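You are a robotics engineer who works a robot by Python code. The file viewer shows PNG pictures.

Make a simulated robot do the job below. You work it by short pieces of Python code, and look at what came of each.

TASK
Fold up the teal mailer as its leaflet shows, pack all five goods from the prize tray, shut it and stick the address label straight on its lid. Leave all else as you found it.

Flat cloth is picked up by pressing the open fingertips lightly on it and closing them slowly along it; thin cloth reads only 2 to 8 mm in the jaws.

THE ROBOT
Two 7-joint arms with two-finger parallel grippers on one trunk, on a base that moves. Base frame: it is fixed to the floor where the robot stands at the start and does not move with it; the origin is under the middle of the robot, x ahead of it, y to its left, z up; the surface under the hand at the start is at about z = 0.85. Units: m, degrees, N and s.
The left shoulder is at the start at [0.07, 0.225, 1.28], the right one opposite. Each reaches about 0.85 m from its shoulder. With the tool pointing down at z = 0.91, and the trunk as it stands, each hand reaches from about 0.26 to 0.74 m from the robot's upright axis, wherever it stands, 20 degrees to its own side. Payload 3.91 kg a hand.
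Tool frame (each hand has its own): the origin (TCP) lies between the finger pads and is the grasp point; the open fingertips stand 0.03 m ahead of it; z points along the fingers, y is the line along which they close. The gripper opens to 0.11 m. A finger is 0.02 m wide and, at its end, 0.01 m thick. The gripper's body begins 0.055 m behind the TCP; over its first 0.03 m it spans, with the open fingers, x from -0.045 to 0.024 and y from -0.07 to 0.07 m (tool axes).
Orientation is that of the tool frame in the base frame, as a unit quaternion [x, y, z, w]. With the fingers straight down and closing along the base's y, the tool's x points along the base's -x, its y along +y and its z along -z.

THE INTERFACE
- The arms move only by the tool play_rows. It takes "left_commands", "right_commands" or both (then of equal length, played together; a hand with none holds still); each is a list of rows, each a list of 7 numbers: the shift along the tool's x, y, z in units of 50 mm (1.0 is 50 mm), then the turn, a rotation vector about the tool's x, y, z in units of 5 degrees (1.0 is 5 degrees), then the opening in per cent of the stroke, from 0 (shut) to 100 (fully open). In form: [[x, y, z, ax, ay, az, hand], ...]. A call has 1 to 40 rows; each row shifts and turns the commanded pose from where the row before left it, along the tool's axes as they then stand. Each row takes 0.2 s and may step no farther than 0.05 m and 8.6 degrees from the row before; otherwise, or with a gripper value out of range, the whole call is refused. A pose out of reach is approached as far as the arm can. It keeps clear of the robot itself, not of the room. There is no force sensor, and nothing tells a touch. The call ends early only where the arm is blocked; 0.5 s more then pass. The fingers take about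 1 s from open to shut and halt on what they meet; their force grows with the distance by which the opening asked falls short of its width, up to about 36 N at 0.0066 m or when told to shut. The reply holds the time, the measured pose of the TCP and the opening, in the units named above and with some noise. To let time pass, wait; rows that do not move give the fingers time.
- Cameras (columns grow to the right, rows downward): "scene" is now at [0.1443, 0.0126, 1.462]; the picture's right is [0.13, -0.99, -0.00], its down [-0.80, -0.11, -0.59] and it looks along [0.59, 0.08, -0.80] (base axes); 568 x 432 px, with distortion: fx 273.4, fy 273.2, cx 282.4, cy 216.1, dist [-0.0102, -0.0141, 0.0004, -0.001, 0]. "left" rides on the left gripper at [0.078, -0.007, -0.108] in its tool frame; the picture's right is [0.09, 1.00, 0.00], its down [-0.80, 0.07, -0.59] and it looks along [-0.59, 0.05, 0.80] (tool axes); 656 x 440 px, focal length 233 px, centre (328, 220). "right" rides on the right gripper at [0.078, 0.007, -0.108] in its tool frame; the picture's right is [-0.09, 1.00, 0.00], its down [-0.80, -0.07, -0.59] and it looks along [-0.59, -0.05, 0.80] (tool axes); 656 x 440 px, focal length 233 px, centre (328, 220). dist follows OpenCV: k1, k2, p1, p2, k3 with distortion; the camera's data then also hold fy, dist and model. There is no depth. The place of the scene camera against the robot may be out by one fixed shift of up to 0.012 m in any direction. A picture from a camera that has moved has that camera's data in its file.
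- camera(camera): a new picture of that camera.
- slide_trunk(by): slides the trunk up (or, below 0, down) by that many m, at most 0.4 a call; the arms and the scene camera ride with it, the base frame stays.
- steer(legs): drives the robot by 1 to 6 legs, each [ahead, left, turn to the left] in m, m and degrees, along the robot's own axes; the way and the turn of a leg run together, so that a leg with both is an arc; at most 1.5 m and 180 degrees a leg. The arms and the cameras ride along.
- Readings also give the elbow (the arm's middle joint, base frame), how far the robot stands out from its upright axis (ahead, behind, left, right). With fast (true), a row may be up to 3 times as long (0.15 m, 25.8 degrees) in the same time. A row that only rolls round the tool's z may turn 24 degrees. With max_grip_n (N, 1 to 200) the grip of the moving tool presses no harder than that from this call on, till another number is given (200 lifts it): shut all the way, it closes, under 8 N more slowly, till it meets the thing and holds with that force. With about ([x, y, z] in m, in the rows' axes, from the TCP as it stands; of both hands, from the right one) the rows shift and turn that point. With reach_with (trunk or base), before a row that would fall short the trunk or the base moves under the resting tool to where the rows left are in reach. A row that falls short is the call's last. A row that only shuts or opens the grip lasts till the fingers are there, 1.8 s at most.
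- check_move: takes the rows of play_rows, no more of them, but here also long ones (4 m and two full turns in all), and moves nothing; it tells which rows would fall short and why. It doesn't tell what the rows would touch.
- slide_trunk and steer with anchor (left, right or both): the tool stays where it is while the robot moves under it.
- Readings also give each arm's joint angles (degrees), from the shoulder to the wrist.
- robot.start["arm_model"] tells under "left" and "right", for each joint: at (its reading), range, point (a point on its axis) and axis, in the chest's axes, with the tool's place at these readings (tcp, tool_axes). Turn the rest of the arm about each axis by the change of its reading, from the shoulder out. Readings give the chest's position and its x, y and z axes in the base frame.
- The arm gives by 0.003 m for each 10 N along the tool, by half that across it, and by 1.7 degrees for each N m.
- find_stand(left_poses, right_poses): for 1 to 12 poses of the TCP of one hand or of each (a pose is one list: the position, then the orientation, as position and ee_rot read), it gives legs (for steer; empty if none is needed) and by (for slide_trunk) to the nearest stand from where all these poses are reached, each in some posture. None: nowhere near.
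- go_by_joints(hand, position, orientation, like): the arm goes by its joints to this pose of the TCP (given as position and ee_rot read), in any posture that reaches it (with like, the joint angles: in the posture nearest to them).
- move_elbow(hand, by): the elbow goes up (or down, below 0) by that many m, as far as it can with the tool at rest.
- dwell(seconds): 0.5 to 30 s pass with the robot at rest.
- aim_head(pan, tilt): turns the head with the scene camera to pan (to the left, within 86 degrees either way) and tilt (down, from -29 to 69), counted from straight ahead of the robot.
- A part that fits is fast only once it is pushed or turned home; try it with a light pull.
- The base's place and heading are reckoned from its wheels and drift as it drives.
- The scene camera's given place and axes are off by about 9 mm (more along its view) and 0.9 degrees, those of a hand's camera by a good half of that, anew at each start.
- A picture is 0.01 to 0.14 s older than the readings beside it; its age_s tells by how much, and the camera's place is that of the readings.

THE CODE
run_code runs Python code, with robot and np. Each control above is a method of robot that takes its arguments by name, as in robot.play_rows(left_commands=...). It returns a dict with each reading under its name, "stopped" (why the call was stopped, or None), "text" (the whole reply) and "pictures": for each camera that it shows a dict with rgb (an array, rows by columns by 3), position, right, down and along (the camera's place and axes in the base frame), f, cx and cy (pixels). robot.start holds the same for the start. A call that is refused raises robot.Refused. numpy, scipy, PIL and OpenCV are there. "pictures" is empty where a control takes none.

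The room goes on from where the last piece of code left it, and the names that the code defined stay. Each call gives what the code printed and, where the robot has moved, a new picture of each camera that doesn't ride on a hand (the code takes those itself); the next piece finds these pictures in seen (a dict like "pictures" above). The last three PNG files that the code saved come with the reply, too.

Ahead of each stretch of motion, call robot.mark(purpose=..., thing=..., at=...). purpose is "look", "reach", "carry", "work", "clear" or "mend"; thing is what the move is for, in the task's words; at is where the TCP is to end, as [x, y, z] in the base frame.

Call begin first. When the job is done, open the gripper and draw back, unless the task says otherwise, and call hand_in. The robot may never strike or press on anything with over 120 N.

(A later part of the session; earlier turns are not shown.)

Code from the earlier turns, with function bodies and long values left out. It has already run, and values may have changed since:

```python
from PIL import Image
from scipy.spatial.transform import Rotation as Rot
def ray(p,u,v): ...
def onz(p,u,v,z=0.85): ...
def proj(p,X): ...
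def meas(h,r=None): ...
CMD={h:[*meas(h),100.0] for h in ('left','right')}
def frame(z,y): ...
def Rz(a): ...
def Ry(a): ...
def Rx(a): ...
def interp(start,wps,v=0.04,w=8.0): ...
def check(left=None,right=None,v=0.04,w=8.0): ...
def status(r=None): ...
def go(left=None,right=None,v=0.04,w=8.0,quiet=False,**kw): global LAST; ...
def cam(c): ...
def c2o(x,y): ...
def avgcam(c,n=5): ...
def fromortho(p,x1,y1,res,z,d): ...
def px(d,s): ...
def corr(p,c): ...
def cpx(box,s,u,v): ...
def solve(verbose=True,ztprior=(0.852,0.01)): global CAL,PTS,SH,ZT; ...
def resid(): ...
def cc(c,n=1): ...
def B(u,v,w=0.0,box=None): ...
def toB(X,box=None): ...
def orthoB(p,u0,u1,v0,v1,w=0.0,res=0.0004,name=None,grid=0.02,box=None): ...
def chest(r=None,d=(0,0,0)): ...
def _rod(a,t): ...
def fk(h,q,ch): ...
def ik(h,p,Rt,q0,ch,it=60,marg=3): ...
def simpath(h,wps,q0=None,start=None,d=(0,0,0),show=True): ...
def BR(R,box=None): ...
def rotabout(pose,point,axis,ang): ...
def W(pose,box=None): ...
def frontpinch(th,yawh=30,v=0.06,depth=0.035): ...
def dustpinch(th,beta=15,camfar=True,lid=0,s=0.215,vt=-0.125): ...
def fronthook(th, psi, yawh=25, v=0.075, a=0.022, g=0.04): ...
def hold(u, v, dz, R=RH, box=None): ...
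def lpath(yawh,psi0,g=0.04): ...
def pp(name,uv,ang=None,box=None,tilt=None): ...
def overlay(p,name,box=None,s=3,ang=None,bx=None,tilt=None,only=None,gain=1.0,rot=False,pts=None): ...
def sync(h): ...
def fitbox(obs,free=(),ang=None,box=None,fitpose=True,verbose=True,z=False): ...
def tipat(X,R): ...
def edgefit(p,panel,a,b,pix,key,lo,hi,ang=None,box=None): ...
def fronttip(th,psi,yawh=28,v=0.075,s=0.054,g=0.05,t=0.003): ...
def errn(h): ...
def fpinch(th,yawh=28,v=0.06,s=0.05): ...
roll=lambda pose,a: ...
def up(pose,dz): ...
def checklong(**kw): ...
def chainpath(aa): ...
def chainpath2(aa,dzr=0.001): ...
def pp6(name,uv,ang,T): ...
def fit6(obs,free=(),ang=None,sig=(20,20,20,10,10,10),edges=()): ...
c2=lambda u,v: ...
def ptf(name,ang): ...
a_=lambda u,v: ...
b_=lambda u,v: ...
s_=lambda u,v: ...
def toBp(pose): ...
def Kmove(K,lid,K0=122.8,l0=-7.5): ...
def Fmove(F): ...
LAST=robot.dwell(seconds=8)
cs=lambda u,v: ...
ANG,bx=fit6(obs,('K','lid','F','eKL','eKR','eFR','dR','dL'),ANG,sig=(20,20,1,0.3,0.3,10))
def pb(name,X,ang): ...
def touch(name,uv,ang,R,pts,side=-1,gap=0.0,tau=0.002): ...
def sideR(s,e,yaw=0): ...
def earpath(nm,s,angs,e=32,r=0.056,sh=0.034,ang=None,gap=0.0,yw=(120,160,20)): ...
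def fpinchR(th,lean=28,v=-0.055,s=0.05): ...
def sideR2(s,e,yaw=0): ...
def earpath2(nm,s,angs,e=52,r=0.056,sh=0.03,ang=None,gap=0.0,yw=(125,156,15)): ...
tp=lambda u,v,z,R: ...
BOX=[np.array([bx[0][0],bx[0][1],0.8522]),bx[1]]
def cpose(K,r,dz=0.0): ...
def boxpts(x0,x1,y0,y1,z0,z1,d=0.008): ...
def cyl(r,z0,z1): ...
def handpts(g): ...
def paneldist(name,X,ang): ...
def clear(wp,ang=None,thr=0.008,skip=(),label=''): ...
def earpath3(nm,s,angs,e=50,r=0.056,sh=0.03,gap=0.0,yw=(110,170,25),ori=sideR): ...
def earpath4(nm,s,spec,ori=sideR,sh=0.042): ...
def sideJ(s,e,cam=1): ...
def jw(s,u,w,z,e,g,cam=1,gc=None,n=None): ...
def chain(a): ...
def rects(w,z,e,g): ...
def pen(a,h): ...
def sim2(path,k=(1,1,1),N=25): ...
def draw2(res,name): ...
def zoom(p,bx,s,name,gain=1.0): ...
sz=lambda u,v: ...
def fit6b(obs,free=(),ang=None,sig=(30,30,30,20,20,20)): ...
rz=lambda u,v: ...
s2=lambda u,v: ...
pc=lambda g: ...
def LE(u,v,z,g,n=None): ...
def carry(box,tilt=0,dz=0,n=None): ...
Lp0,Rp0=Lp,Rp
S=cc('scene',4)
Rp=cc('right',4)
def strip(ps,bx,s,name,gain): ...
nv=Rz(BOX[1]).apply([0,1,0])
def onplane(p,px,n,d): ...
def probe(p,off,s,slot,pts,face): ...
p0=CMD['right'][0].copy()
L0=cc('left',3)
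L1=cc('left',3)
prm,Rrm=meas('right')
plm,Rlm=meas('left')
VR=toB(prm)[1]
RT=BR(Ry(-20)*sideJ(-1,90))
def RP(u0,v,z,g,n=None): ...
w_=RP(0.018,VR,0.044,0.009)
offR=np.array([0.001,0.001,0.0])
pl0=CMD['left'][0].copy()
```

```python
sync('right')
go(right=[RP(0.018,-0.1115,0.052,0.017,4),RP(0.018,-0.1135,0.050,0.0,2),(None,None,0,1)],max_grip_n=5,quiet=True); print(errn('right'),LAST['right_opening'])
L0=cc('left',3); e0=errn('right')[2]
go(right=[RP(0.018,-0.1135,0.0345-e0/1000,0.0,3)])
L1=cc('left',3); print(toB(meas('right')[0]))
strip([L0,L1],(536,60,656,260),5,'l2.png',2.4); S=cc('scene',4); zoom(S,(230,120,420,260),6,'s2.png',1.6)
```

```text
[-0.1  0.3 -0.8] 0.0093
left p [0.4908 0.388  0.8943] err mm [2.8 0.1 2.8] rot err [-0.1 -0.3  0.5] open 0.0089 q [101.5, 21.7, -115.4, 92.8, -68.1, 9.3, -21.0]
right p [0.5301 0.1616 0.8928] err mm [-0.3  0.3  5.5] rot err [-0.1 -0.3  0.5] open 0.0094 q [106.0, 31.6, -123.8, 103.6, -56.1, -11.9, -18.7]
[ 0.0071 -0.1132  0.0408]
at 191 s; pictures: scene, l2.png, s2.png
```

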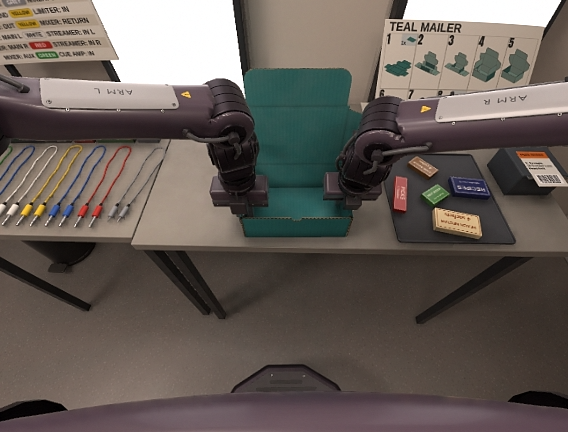

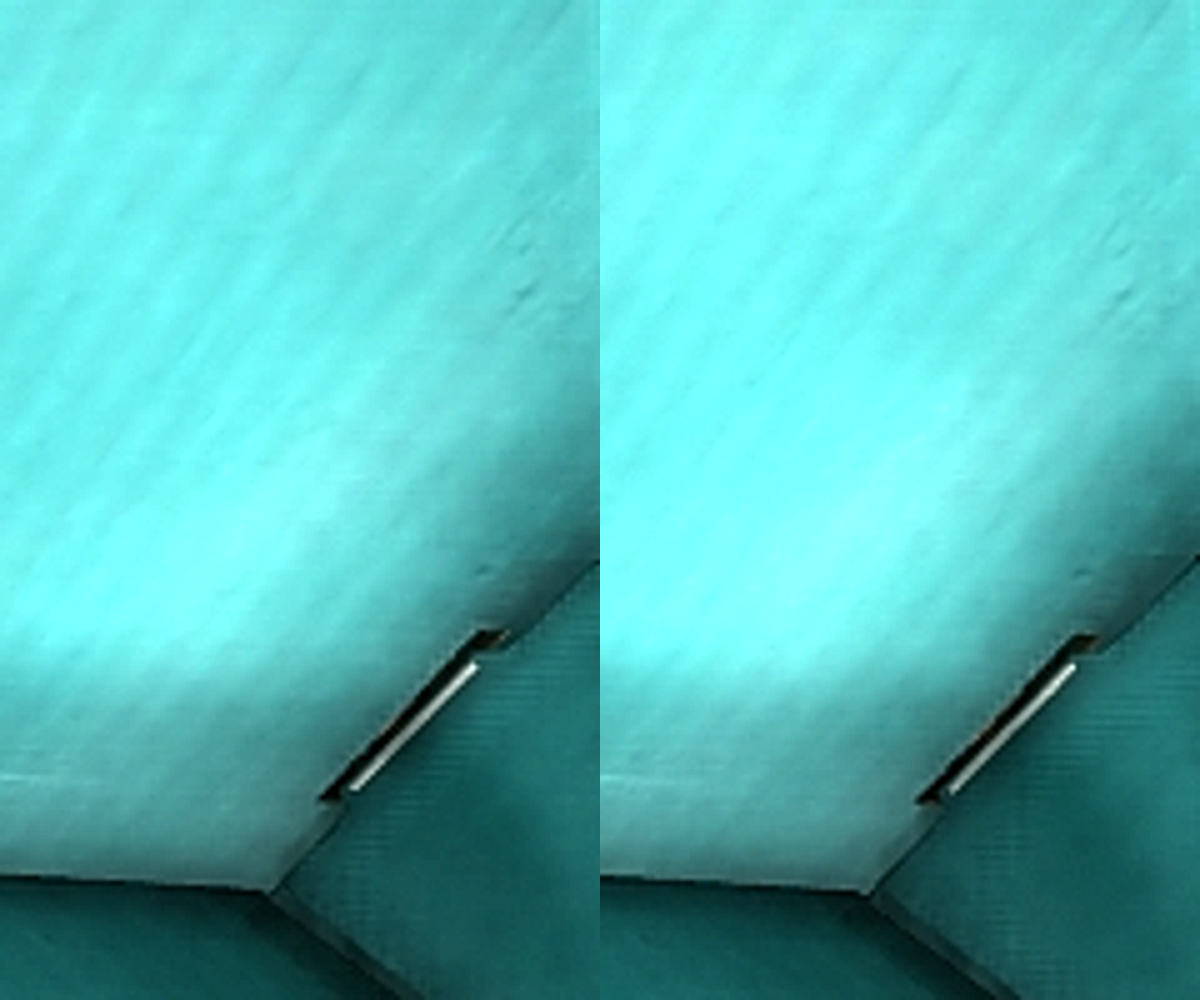

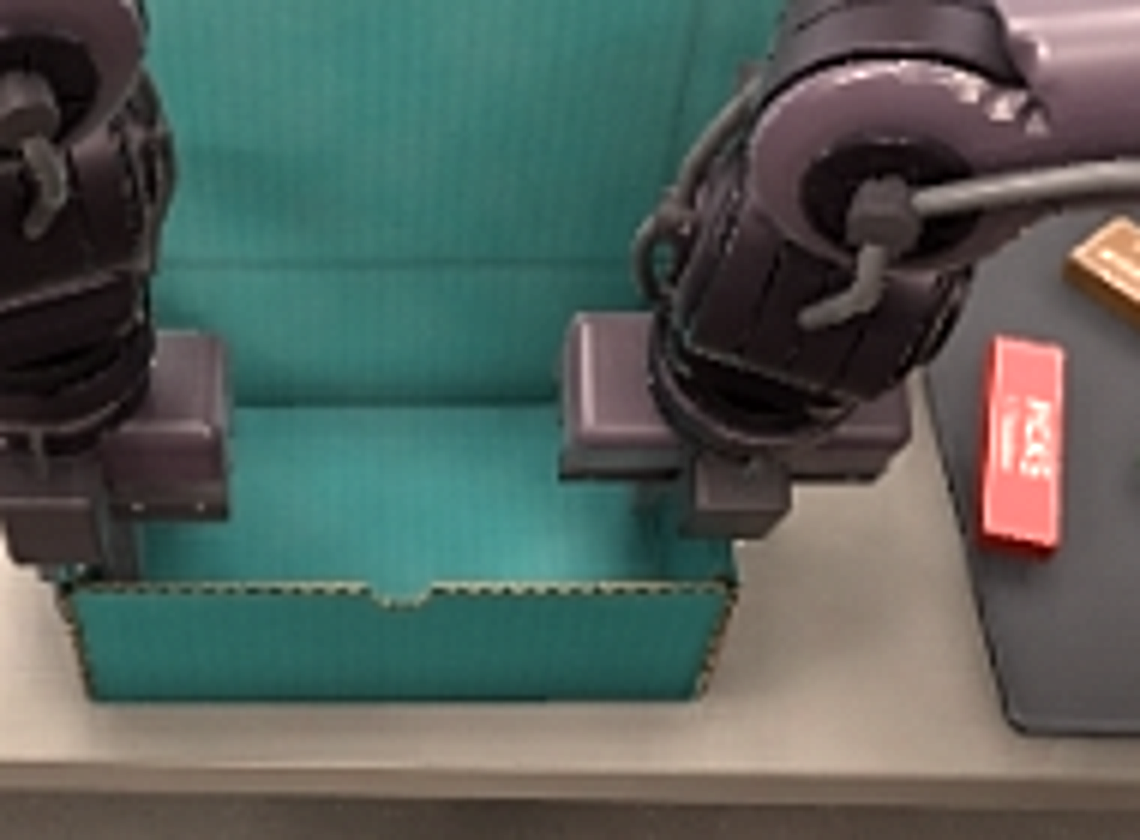

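```python
Lp=cc('left',12); Rp=cc('right',12)
zoom(Rp,(0,0,656,440),2,'r.png',1.8)
from scipy.ndimage import map_coordinates
def rect(p,v,us,zs):
    U,Z=np.meshgrid(us,zs); X=np.array([B(u,v,z) for u,z in zip(U.ravel(),Z.ravel())]); q=proj(p,X)
    return np.stack([map_coordinates(p['rgb'][...,c].astype(float),[q[:,1],q[:,0]],order=3,mode='nearest').reshape(U.shape) for c in range(3)],-1)
us=np.arange(-0.08,0.0,0.0001); zs=np.arange(0.011,-0.009,-0.0001)
rows=[rect(Lp0,-0.1035,us,zs),rect(L0,-0.1035,us,zs),rect(Lp,-0.1035,us,zs),rect(Rp0,0.1072,us,zs)*1.8,rect(Rp,0.1072,us,zs)*1.8]
Image.fromarray(np.clip(np.vstack(rows)*2.2,0,255).astype(np.uint8)).save('prof.png')
```

```text
at 191 s; pictures: r.png, prof.png
```

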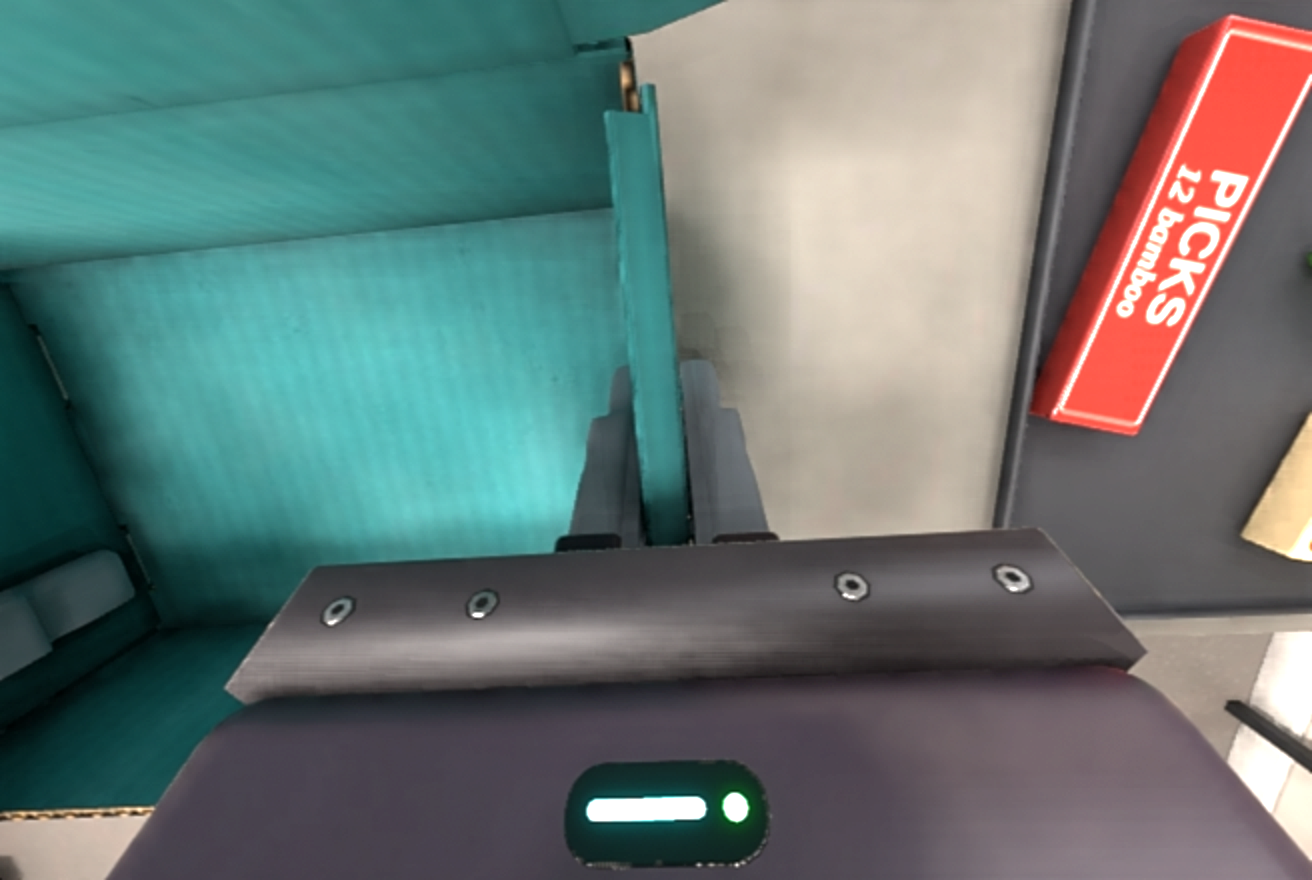

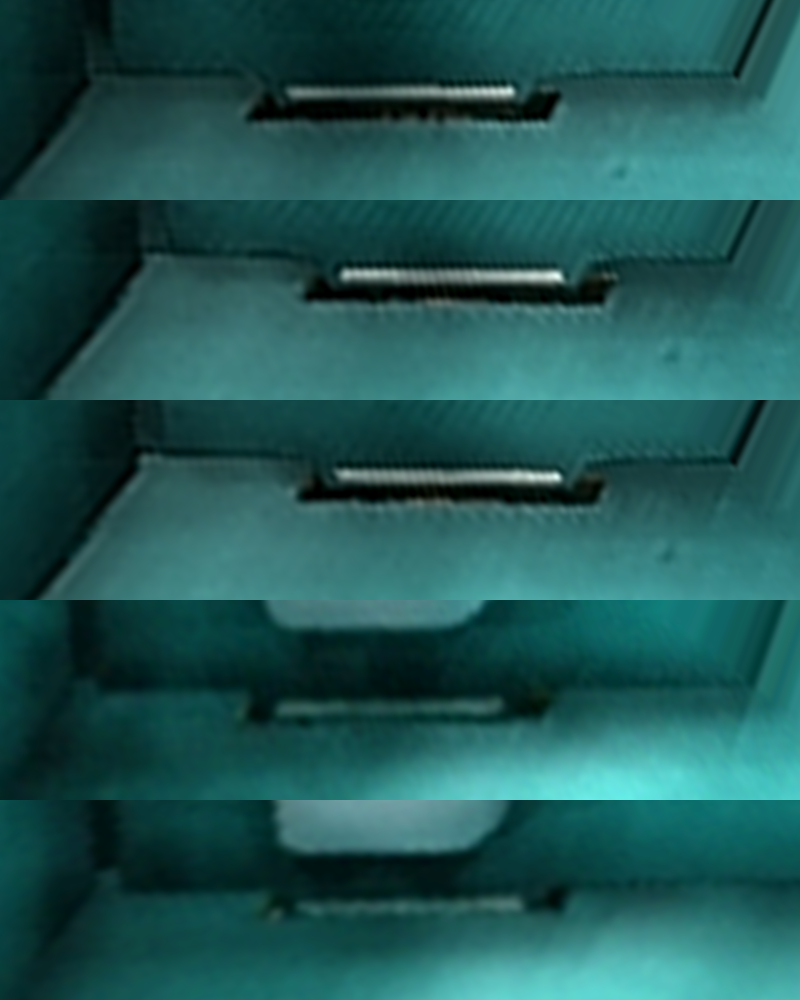

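```python
p0=CMD['right'][0].copy()
go(right=[(p0+[0,0,0.008],None,0,2),(None,None,pc(0.0115),1),(None,None,None,1)])
L2=cc('left',8)
go(right=[(p0+[0,0,0.0],None,None,2)])
L3=cc('left',8)
rows=[rect(Lp,-0.1035,us,zs),rect(L2,-0.1035,us,zs),rect(L3,-0.1035,us,zs)]
Image.fromarray(np.clip(np.vstack(rows)*2.2,0,255).astype(np.uint8)).save('prof.png'); print(toB(meas('right')[0]))
Rp=cc('right',4); zoom(Rp,(280,0,380,140),8,'r2.png',1.8)
```

```text
left p [0.4908 0.3879 0.8943] err mm [ 2.8 -0.   2.8] rot err [-0.2 -0.2  0.2] open 0.0089 q [101.6, 21.9, -115.4, 93.2, -68.0, 9.2, -21.1]
right p [0.5295 0.1618 0.8956] err mm [-0.9  0.5  0.3] rot err [-0.3 -0.   0.3] open 0.0109 q [106.3, 31.8, -123.5, 104.0, -56.7, -11.7, -18.3]
left p [0.4907 0.3879 0.8943] err mm [ 2.7 -0.   2.8] rot err [-0.2 -0.2  0.2] open 0.0089 q [101.5, 21.7, -115.4, 92.9, -68.1, 9.3, -21.2]
right p [0.5285 0.1617 0.8901] err mm [-1.9  0.4  2.8] rot err [-0.2  0.8  0.3] open 0.0108 q [105.6, 31.5, -123.4, 103.0, -56.6, -11.1, -18.9]
[ 0.0055 -0.1132  0.0381]
at 194 s; pictures: scene, prof.png, r2.png
```

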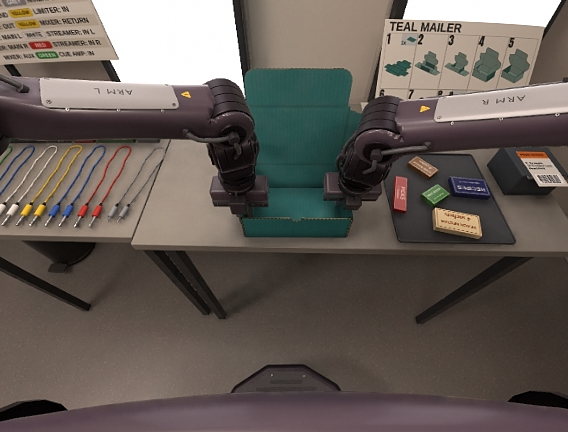

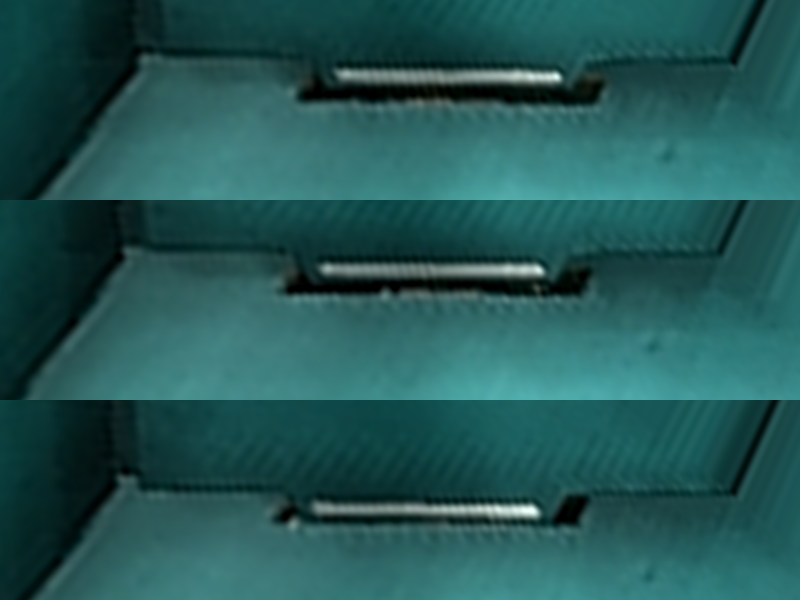

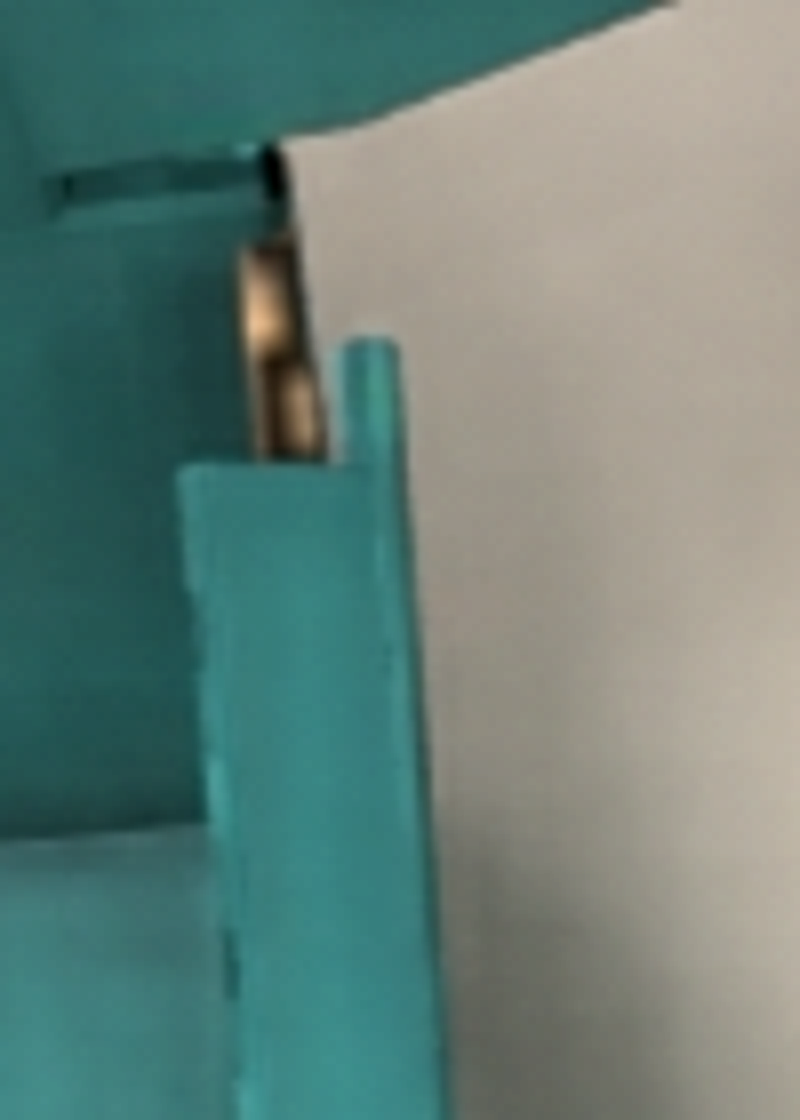

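```python
print([np.round(p['position'],4) for p in (Lp,L2,L3)],[np.round(p['along'],4) for p in (Lp,L2,L3)])
p0=CMD['right'][0].copy()
go(right=[(p0+[0,0,-0.004],None,None,1),(None,None,pc(0.016),1),(None,None,pc(0.024),1)])
L4=cc('left',8)
robot.mark(purpose='clear',thing='right side wall of the teal mailer',at=list(p0+[0,0,0.014]))
go(right=[(p0+[0,0,0.014],None,pc(0.028),2)])
L5=cc('left',8)
rows=[rect(L3,-0.1035,us,zs),rect(L4,-0.1035,us,zs),rect(L5,-0.1035,us,zs)]
Image.fromarray(np.clip(np.vstack(rows)*2.2,0,255).astype(np.uint8)).save('prof.png')
strip([L2,L3,L4,L5],(586,160,656,250),5,'l2.png',2.4)
Rp=cc('right',4); zoom(Rp,(0,0,656,440),2,'r.png',1.8)
```

```text
[array([0.5701, 0.394 , 1.0005]), array([0.5701, 0.3938, 1.0005]), array([0.5701, 0.3948, 0.9986])] [array([-0.5953, -0.038 , -0.8026]), array([-0.5955, -0.0372, -0.8025]), array([-0.5965, -0.0369, -0.8018])]
left p [0.4905 0.3879 0.8943] err mm [ 2.5 -0.   2.8] rot err [-0.2 -0.2  0.3] open 0.0089 q [101.5, 21.6, -115.5, 92.7, -68.1, 9.3, -21.2]
right p [0.5292 0.1613 0.8892] err mm [-1.2 -0.   5.9] rot err [0.1 0.9 0.4] open 0.0239 q [105.3, 31.4, -123.4, 102.6, -56.5, -10.8, -19.1]
left p [0.4905 0.388  0.8942] err mm [2.5 0.1 2.7] rot err [-0.2 -0.2  0.2] open 0.0089 q [101.6, 21.9, -115.4, 93.2, -68.0, 9.2, -21.1]
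right p [0.53   0.1611 0.9003] err mm [-0.4 -0.2 -1. ] rot err [-0.4  0.1  0.2] open 0.0278 q [107.2, 31.5, -123.7, 104.1, -57.1, -10.9, -17.9]
at 196 s; pictures: scene, prof.png, l2.png, r.png
```

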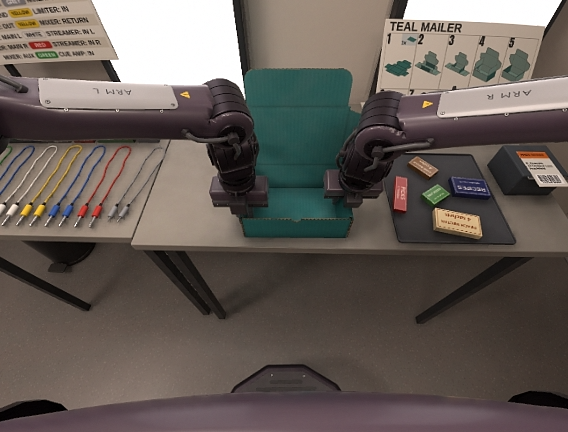

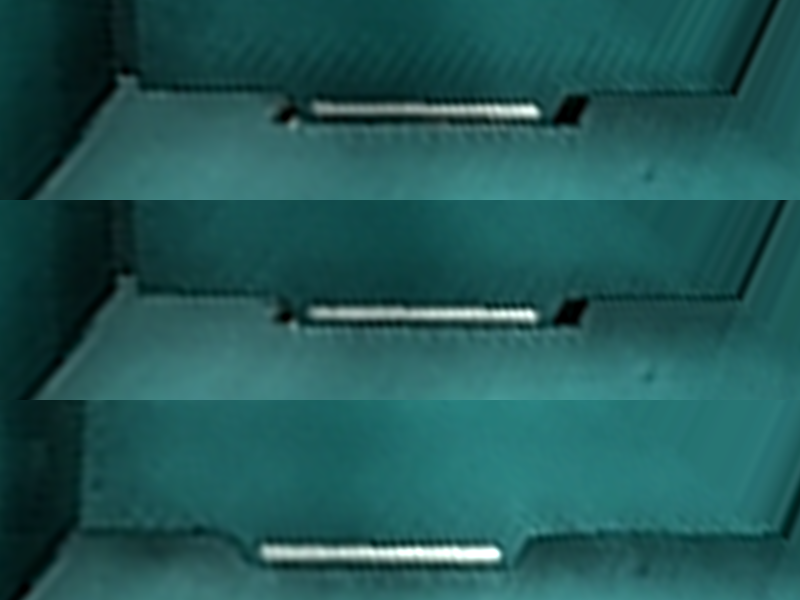

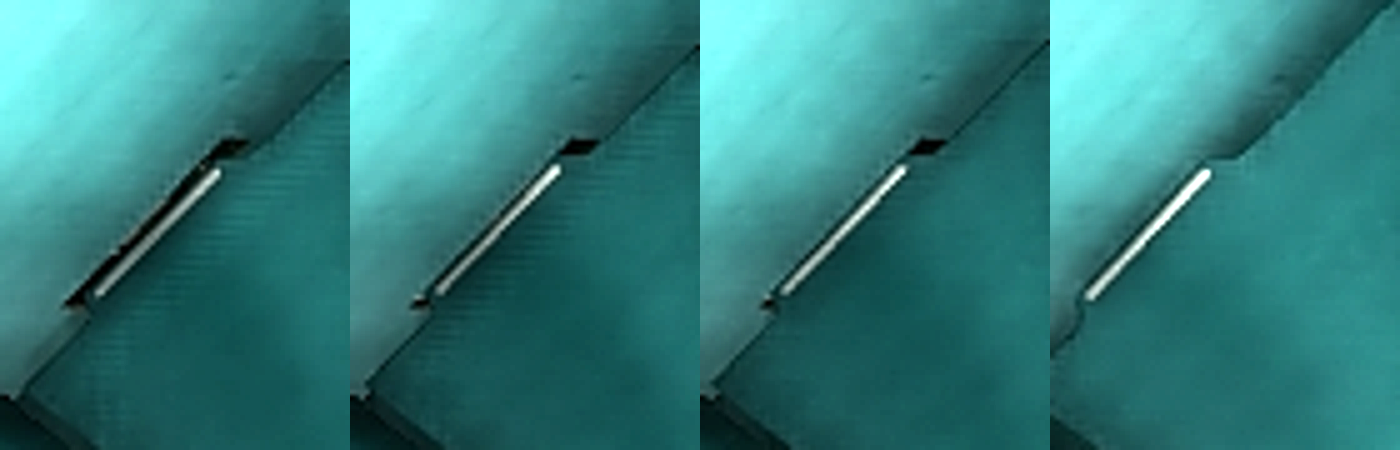

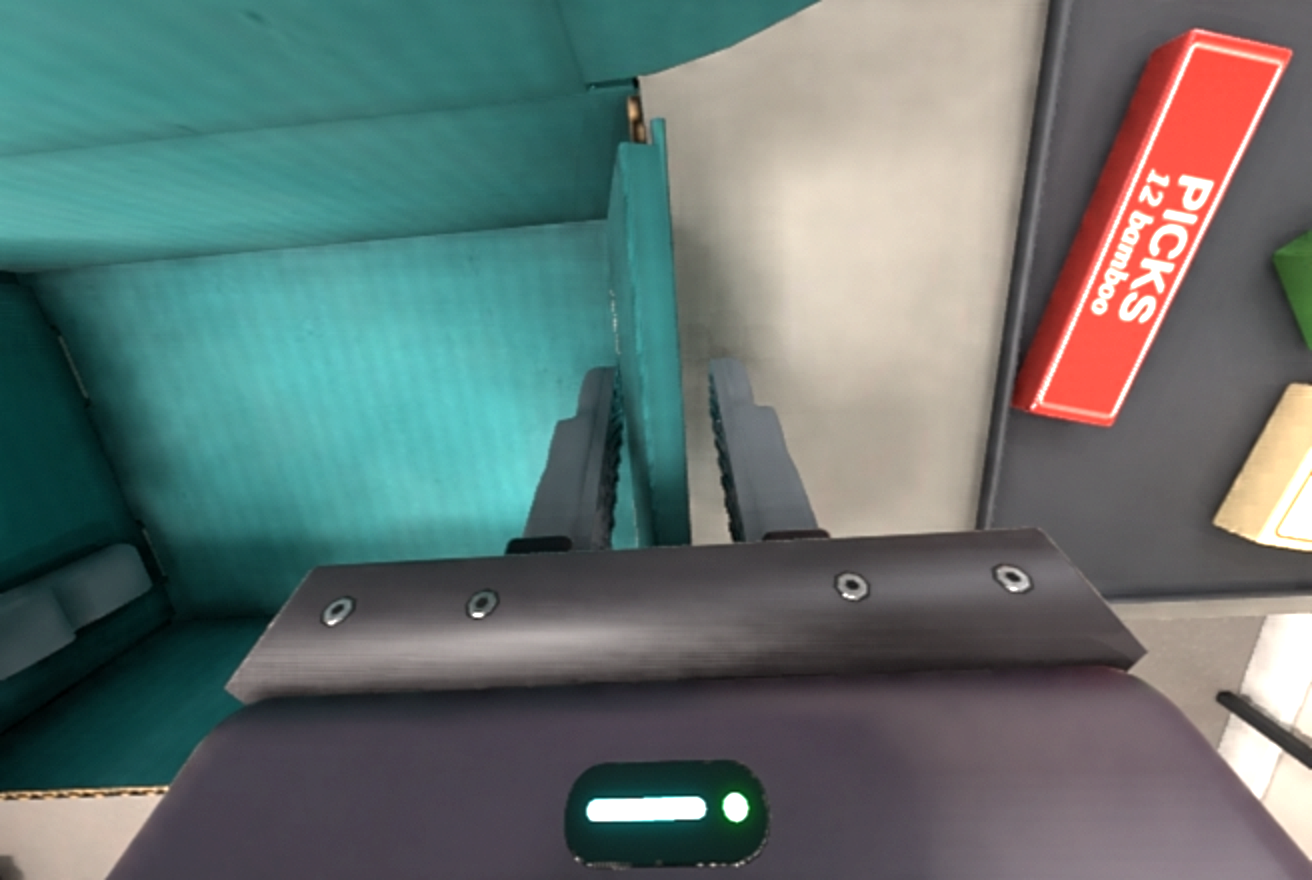

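```python
Rp=cc('right',8); Lp=cc('left',8); S=cc('scene',8)
zoom(Rp,(280,20,360,100),12,'r2.png',1.8); zoom(S,(235,195,365,245),10,'s2.png',1.8); zoom(Lp,(0,0,656,440),2,'l.png',1.8)
for nm,q in dict(Ktop=(637,80),oTop=(658,120),stripEnd=(635,143),Ftop=(100,792)).items(): print(nm,np.round(toB(onz(Rp,*c2(*q),0.852+0.077)),4))
for nm,q in dict(Kbase1=(605,220),Kbase2=(100,264),Fbase=(230,617)).items(): print(nm,np.round(toB(onz(Rp,*c2(*q),0.852)),4))
```

```text
Ktop [ 0.0822 -0.1118  0.077 ]
oTop [ 0.0761 -0.1149  0.077 ]
stripEnd [ 0.0729 -0.1107  0.077 ]
Ftop [-0.0717  0.05    0.077 ]
Kbase1 [ 0.0736 -0.0959  0.    ]
Kbase2 [0.0731 0.0813 0.    ]
Fbase [-0.0715  0.0842  0.    ]
at 196 s; pictures: r2.png, s2.png, l.png
```

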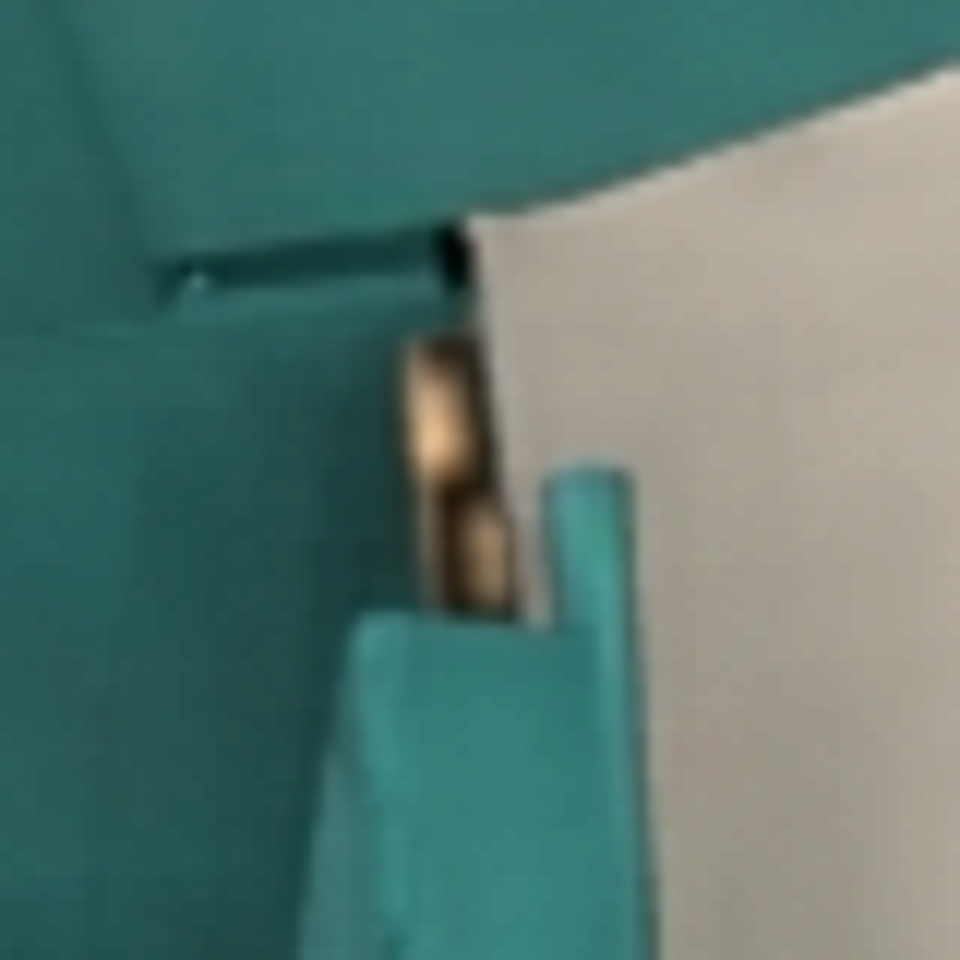

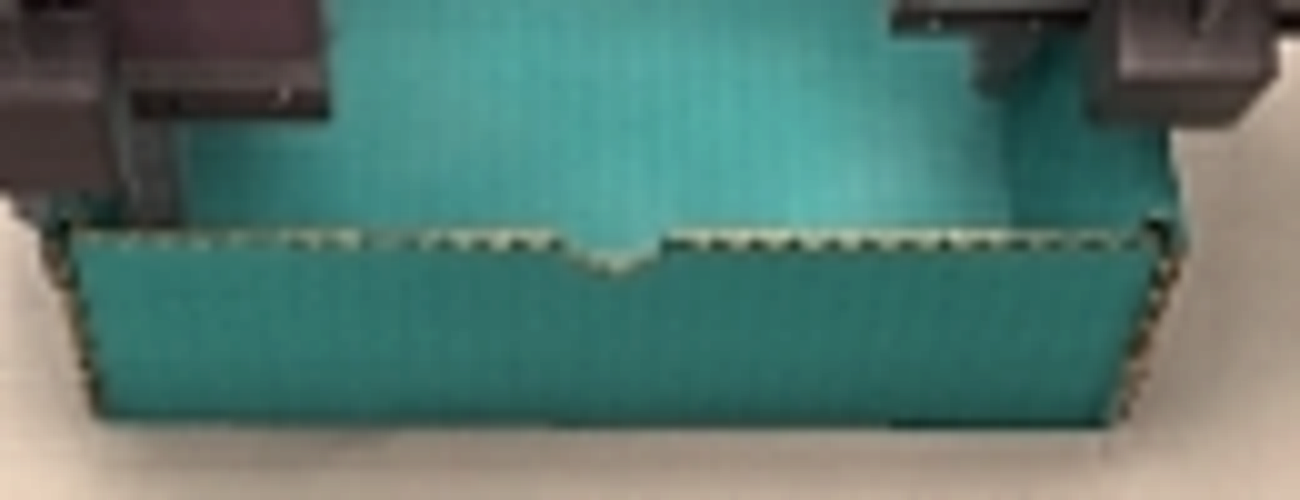

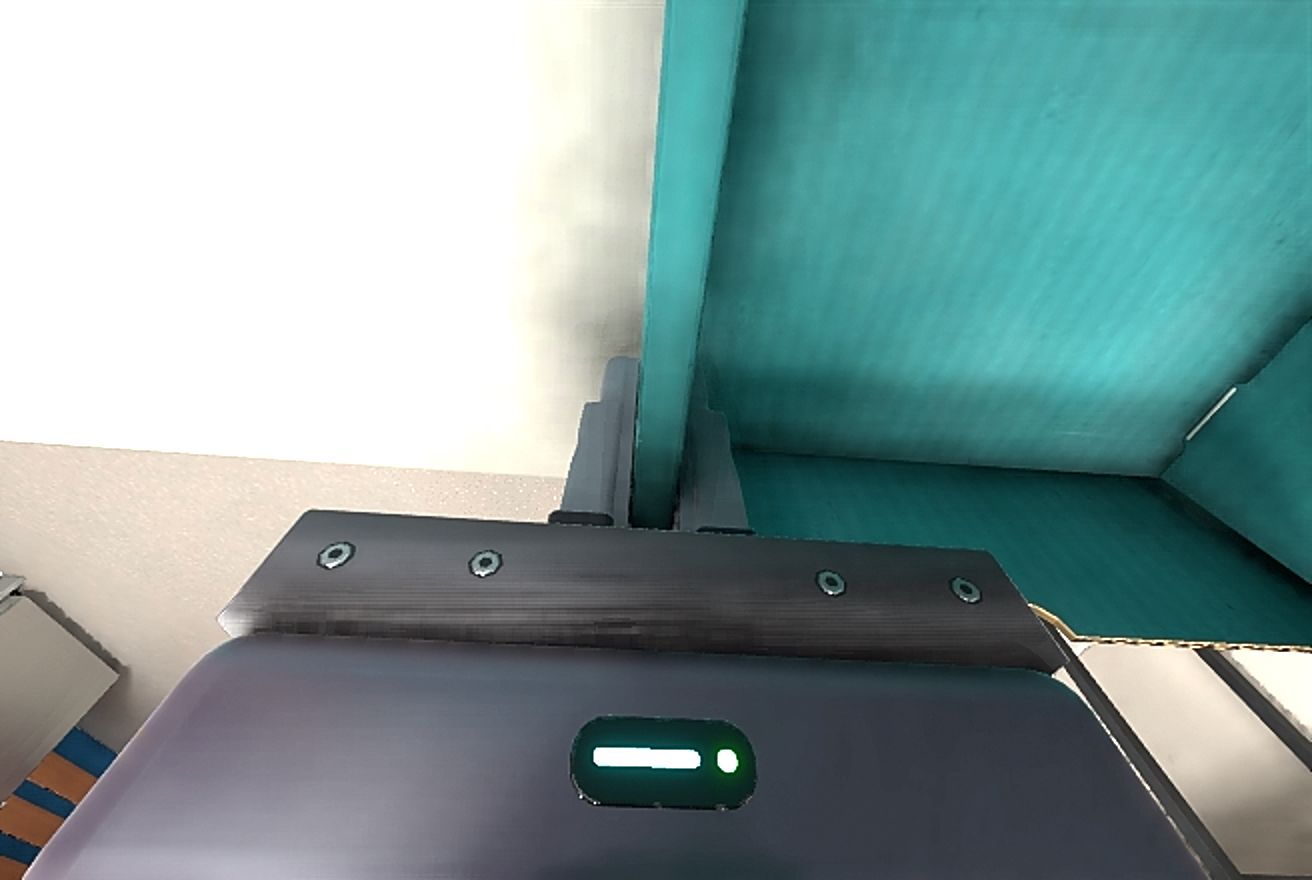

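```python
ANG.update(oL=90,sL=90,iL=90,eFL=90,eKL=90,oR=90,sR=90,iR=90,F=90,K=85,lid=-2.5)
zoom(S,(200,55,400,250),6,'s.png',1.5); overlay(S,'s2.png',s=6,bx=(200,55,400,250),gain=1.5,only=['lid','tuck','dL','dR','F','K'])
def lidgrip(uf,w,e,ang,g,n=None,s=1):
    Rp_,_=ptf('lid',ang); X=pb('lid',[uf,s*w,-0.0014],ang)
    z=Rp_@np.array([-np.sin(np.radians(e)),-s*np.cos(np.radians(e)),0]); y=-s*Rp_[:,2]; R=frame(z,y)
    return (*W((X-R.apply([0,0,0.031]),R)),pc(g))+((n,) if n else ())
G=lidgrip(0.258,0.074,42,ANG,0.04); PRE=lidgrip(0.258+0.065*np.sin(np.radians(42)),0.074+0.065*np.cos(np.radians(42)),42,ANG,0.04)
print((Rz(-BOX[1])*G[1]).as_matrix().round(2))
pl,Rl=meas('left')
from scipy.spatial.transform import Slerp
sl=Slerp([0,1],Rot.concatenate([Rl,PRE[1]]))
lw=[(pl+[0,0,0.085],Rl,pc(0.03)),(B(-0.035,0.165,0.20),sl(0.4),pc(0.04)),(B(0.02,0.19,0.255),sl(0.8),pc(0.04)),PRE,G]
simpath('left',lw)
for i,p_ in enumerate(interp([pl,Rl,pc(0.03)],lw)): 
    if i>=2: clear(p_,thr=0.012,label=str(i))
```

```text
[[-0.1   0.99 -0.09]
 [ 0.67  0.   -0.74]
 [-0.74 -0.13 -0.66]]
left [0.49  0.388 0.979] q [ 110.   23. -111.   95.  -75.   17.  -22.] err 0.0mm 0.0deg elbow [0.34 0.63 1.3 ] wrist [0.49 0.39 1.17]
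left [0.498 0.441 1.052] q [ 114.   34. -109.   85.  -81.   41.   -6.] err 0.0mm 0.0deg elbow [0.31 0.68 1.31] wrist [0.54 0.5  1.23]
left [0.554 0.464 1.107] q [ 113.   34. -110.   66.  -81.   60.   16.] err 0.1mm 0.0deg elbow [0.31 0.68 1.31] wrist [0.59 0.58 1.25]
left [0.635 0.417 1.097] q [ 104.   19. -110.   39.  -75.   68.   31.] err 0.1mm 0.0deg elbow [0.35 0.61 1.28] wrist [0.66 0.56 1.22]
left [0.628 0.369 1.054] q [ 96.  20. -94.  44. -74.  52.  34.] err 0.0mm 0.0deg elbow [0.36 0.61 1.24] wrist [0.65 0.51 1.18]
2 [-0.04   0.112  0.097] []
3 [-0.041  0.119  0.109] []
4 [-0.041  0.127  0.122] []
5 [-0.042  0.134  0.134] []
6 [-0.042  0.142  0.147] []
7 [-0.042  0.149  0.159] []
8 [-0.041  0.156  0.172] []
9 [-0.032  0.159  0.182] []
10 [-0.024  0.161  0.192] []
11 [-0.014  0.164  0.202] []
12 [-0.005  0.166  0.212] []
13 [0.005 0.169 0.222] []
14 [0.014 0.171 0.232] []
15 [0.043 0.155 0.23 ] []
16 [0.072 0.139 0.228] []
17 [0.1   0.123 0.225] []
18 [0.098 0.099 0.204] []
19 [0.095 0.075 0.182] ['housing-tuck 10']
at 196 s; pictures: s.png, s2.png
```

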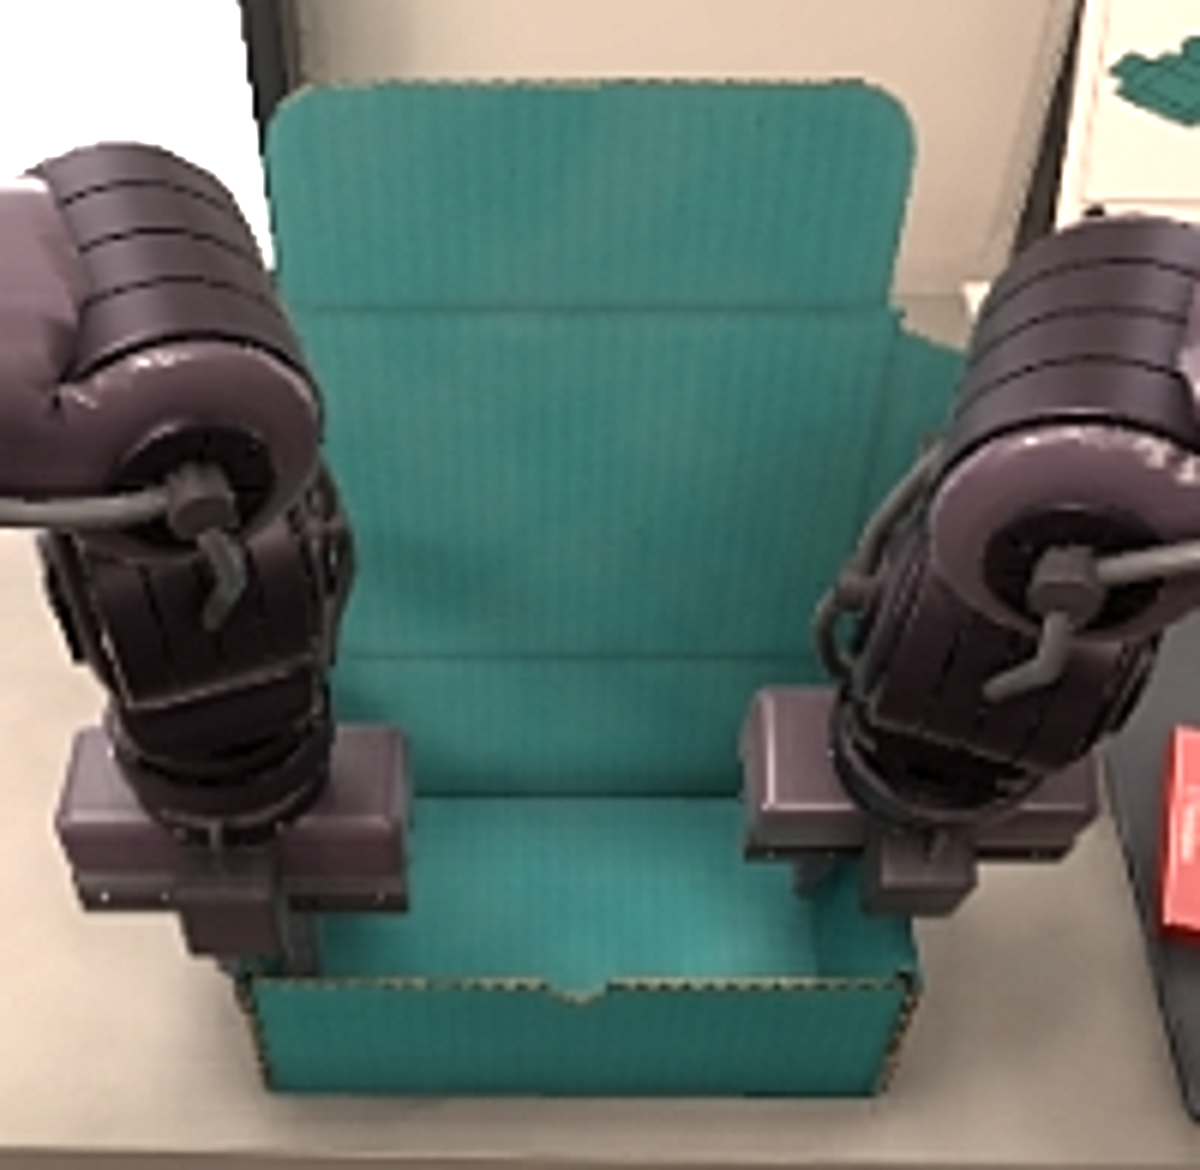

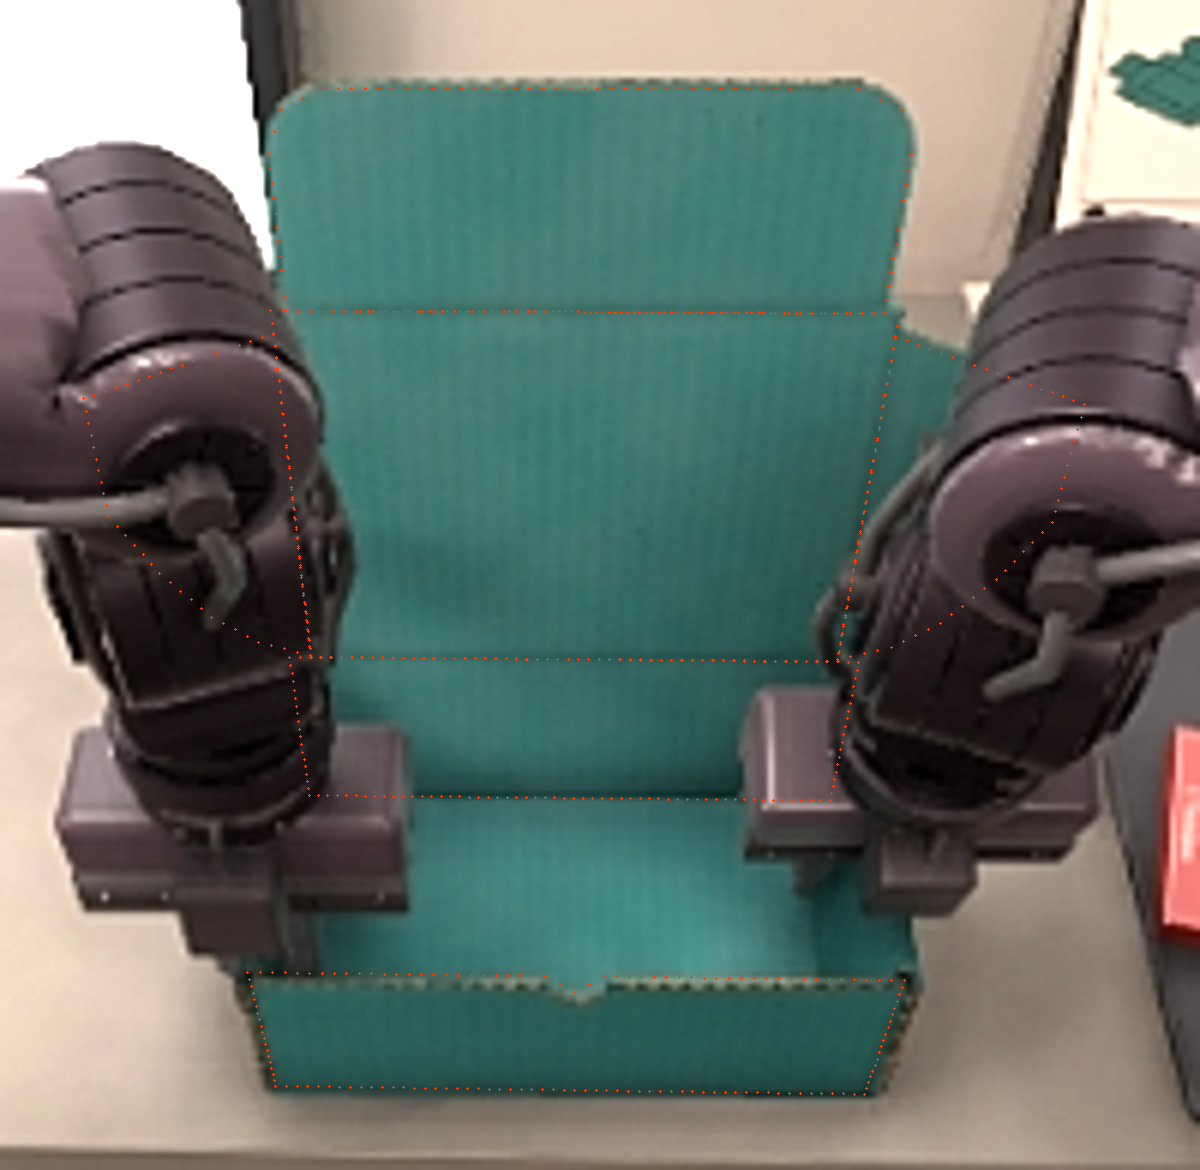

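```python
sync('right')
robot.mark(purpose='mend',thing='right side wall of the teal mailer (light hold)',at=list(RP(0.010,-0.1132,0.048,0)[0]))
go(right=[RP(0.010,-0.1125,0.048,0.022,1),RP(0.010,-0.1132,0.048,0.0,1),(None,None,0,1)],max_grip_n=5,quiet=True)
robot.mark(purpose='clear',thing='left side wall of the teal mailer',at=list(pl+[0,0,0.02]))
go(left=[(CMD['left'][0]+[0,0,0.003],None,pc(0.012),2),(CMD['left'][0]+[0,0,0.003],None,pc(0.016),1),(CMD['left'][0]+[0,0,0.02],None,pc(0.034),2)])
Rp=cc('right',6); Lp=cc('left',4)
zoom(Rp,(0,110,130,330),5,'r2.png',3.5); zoom(Lp,(0,0,656,440),2,'l.png',1.6)
```

```text
left p [0.4901 0.3901 0.9128] err mm [2.1 2.2 1.3] rot err [-0.  -0.1  0.2] open 0.0344 q [103.4, 22.5, -114.2, 94.3, -70.0, 10.7, -21.0]
right p [0.5222 0.1626 0.9003] err mm [-0.2  0.7  0.3] rot err [-0.2 -0.2 -0.1] open 0.009 q [107.3, 32.2, -123.4, 105.9, -57.5, -11.9, -16.6]
at 200 s; pictures: scene, r2.png, l.png
```

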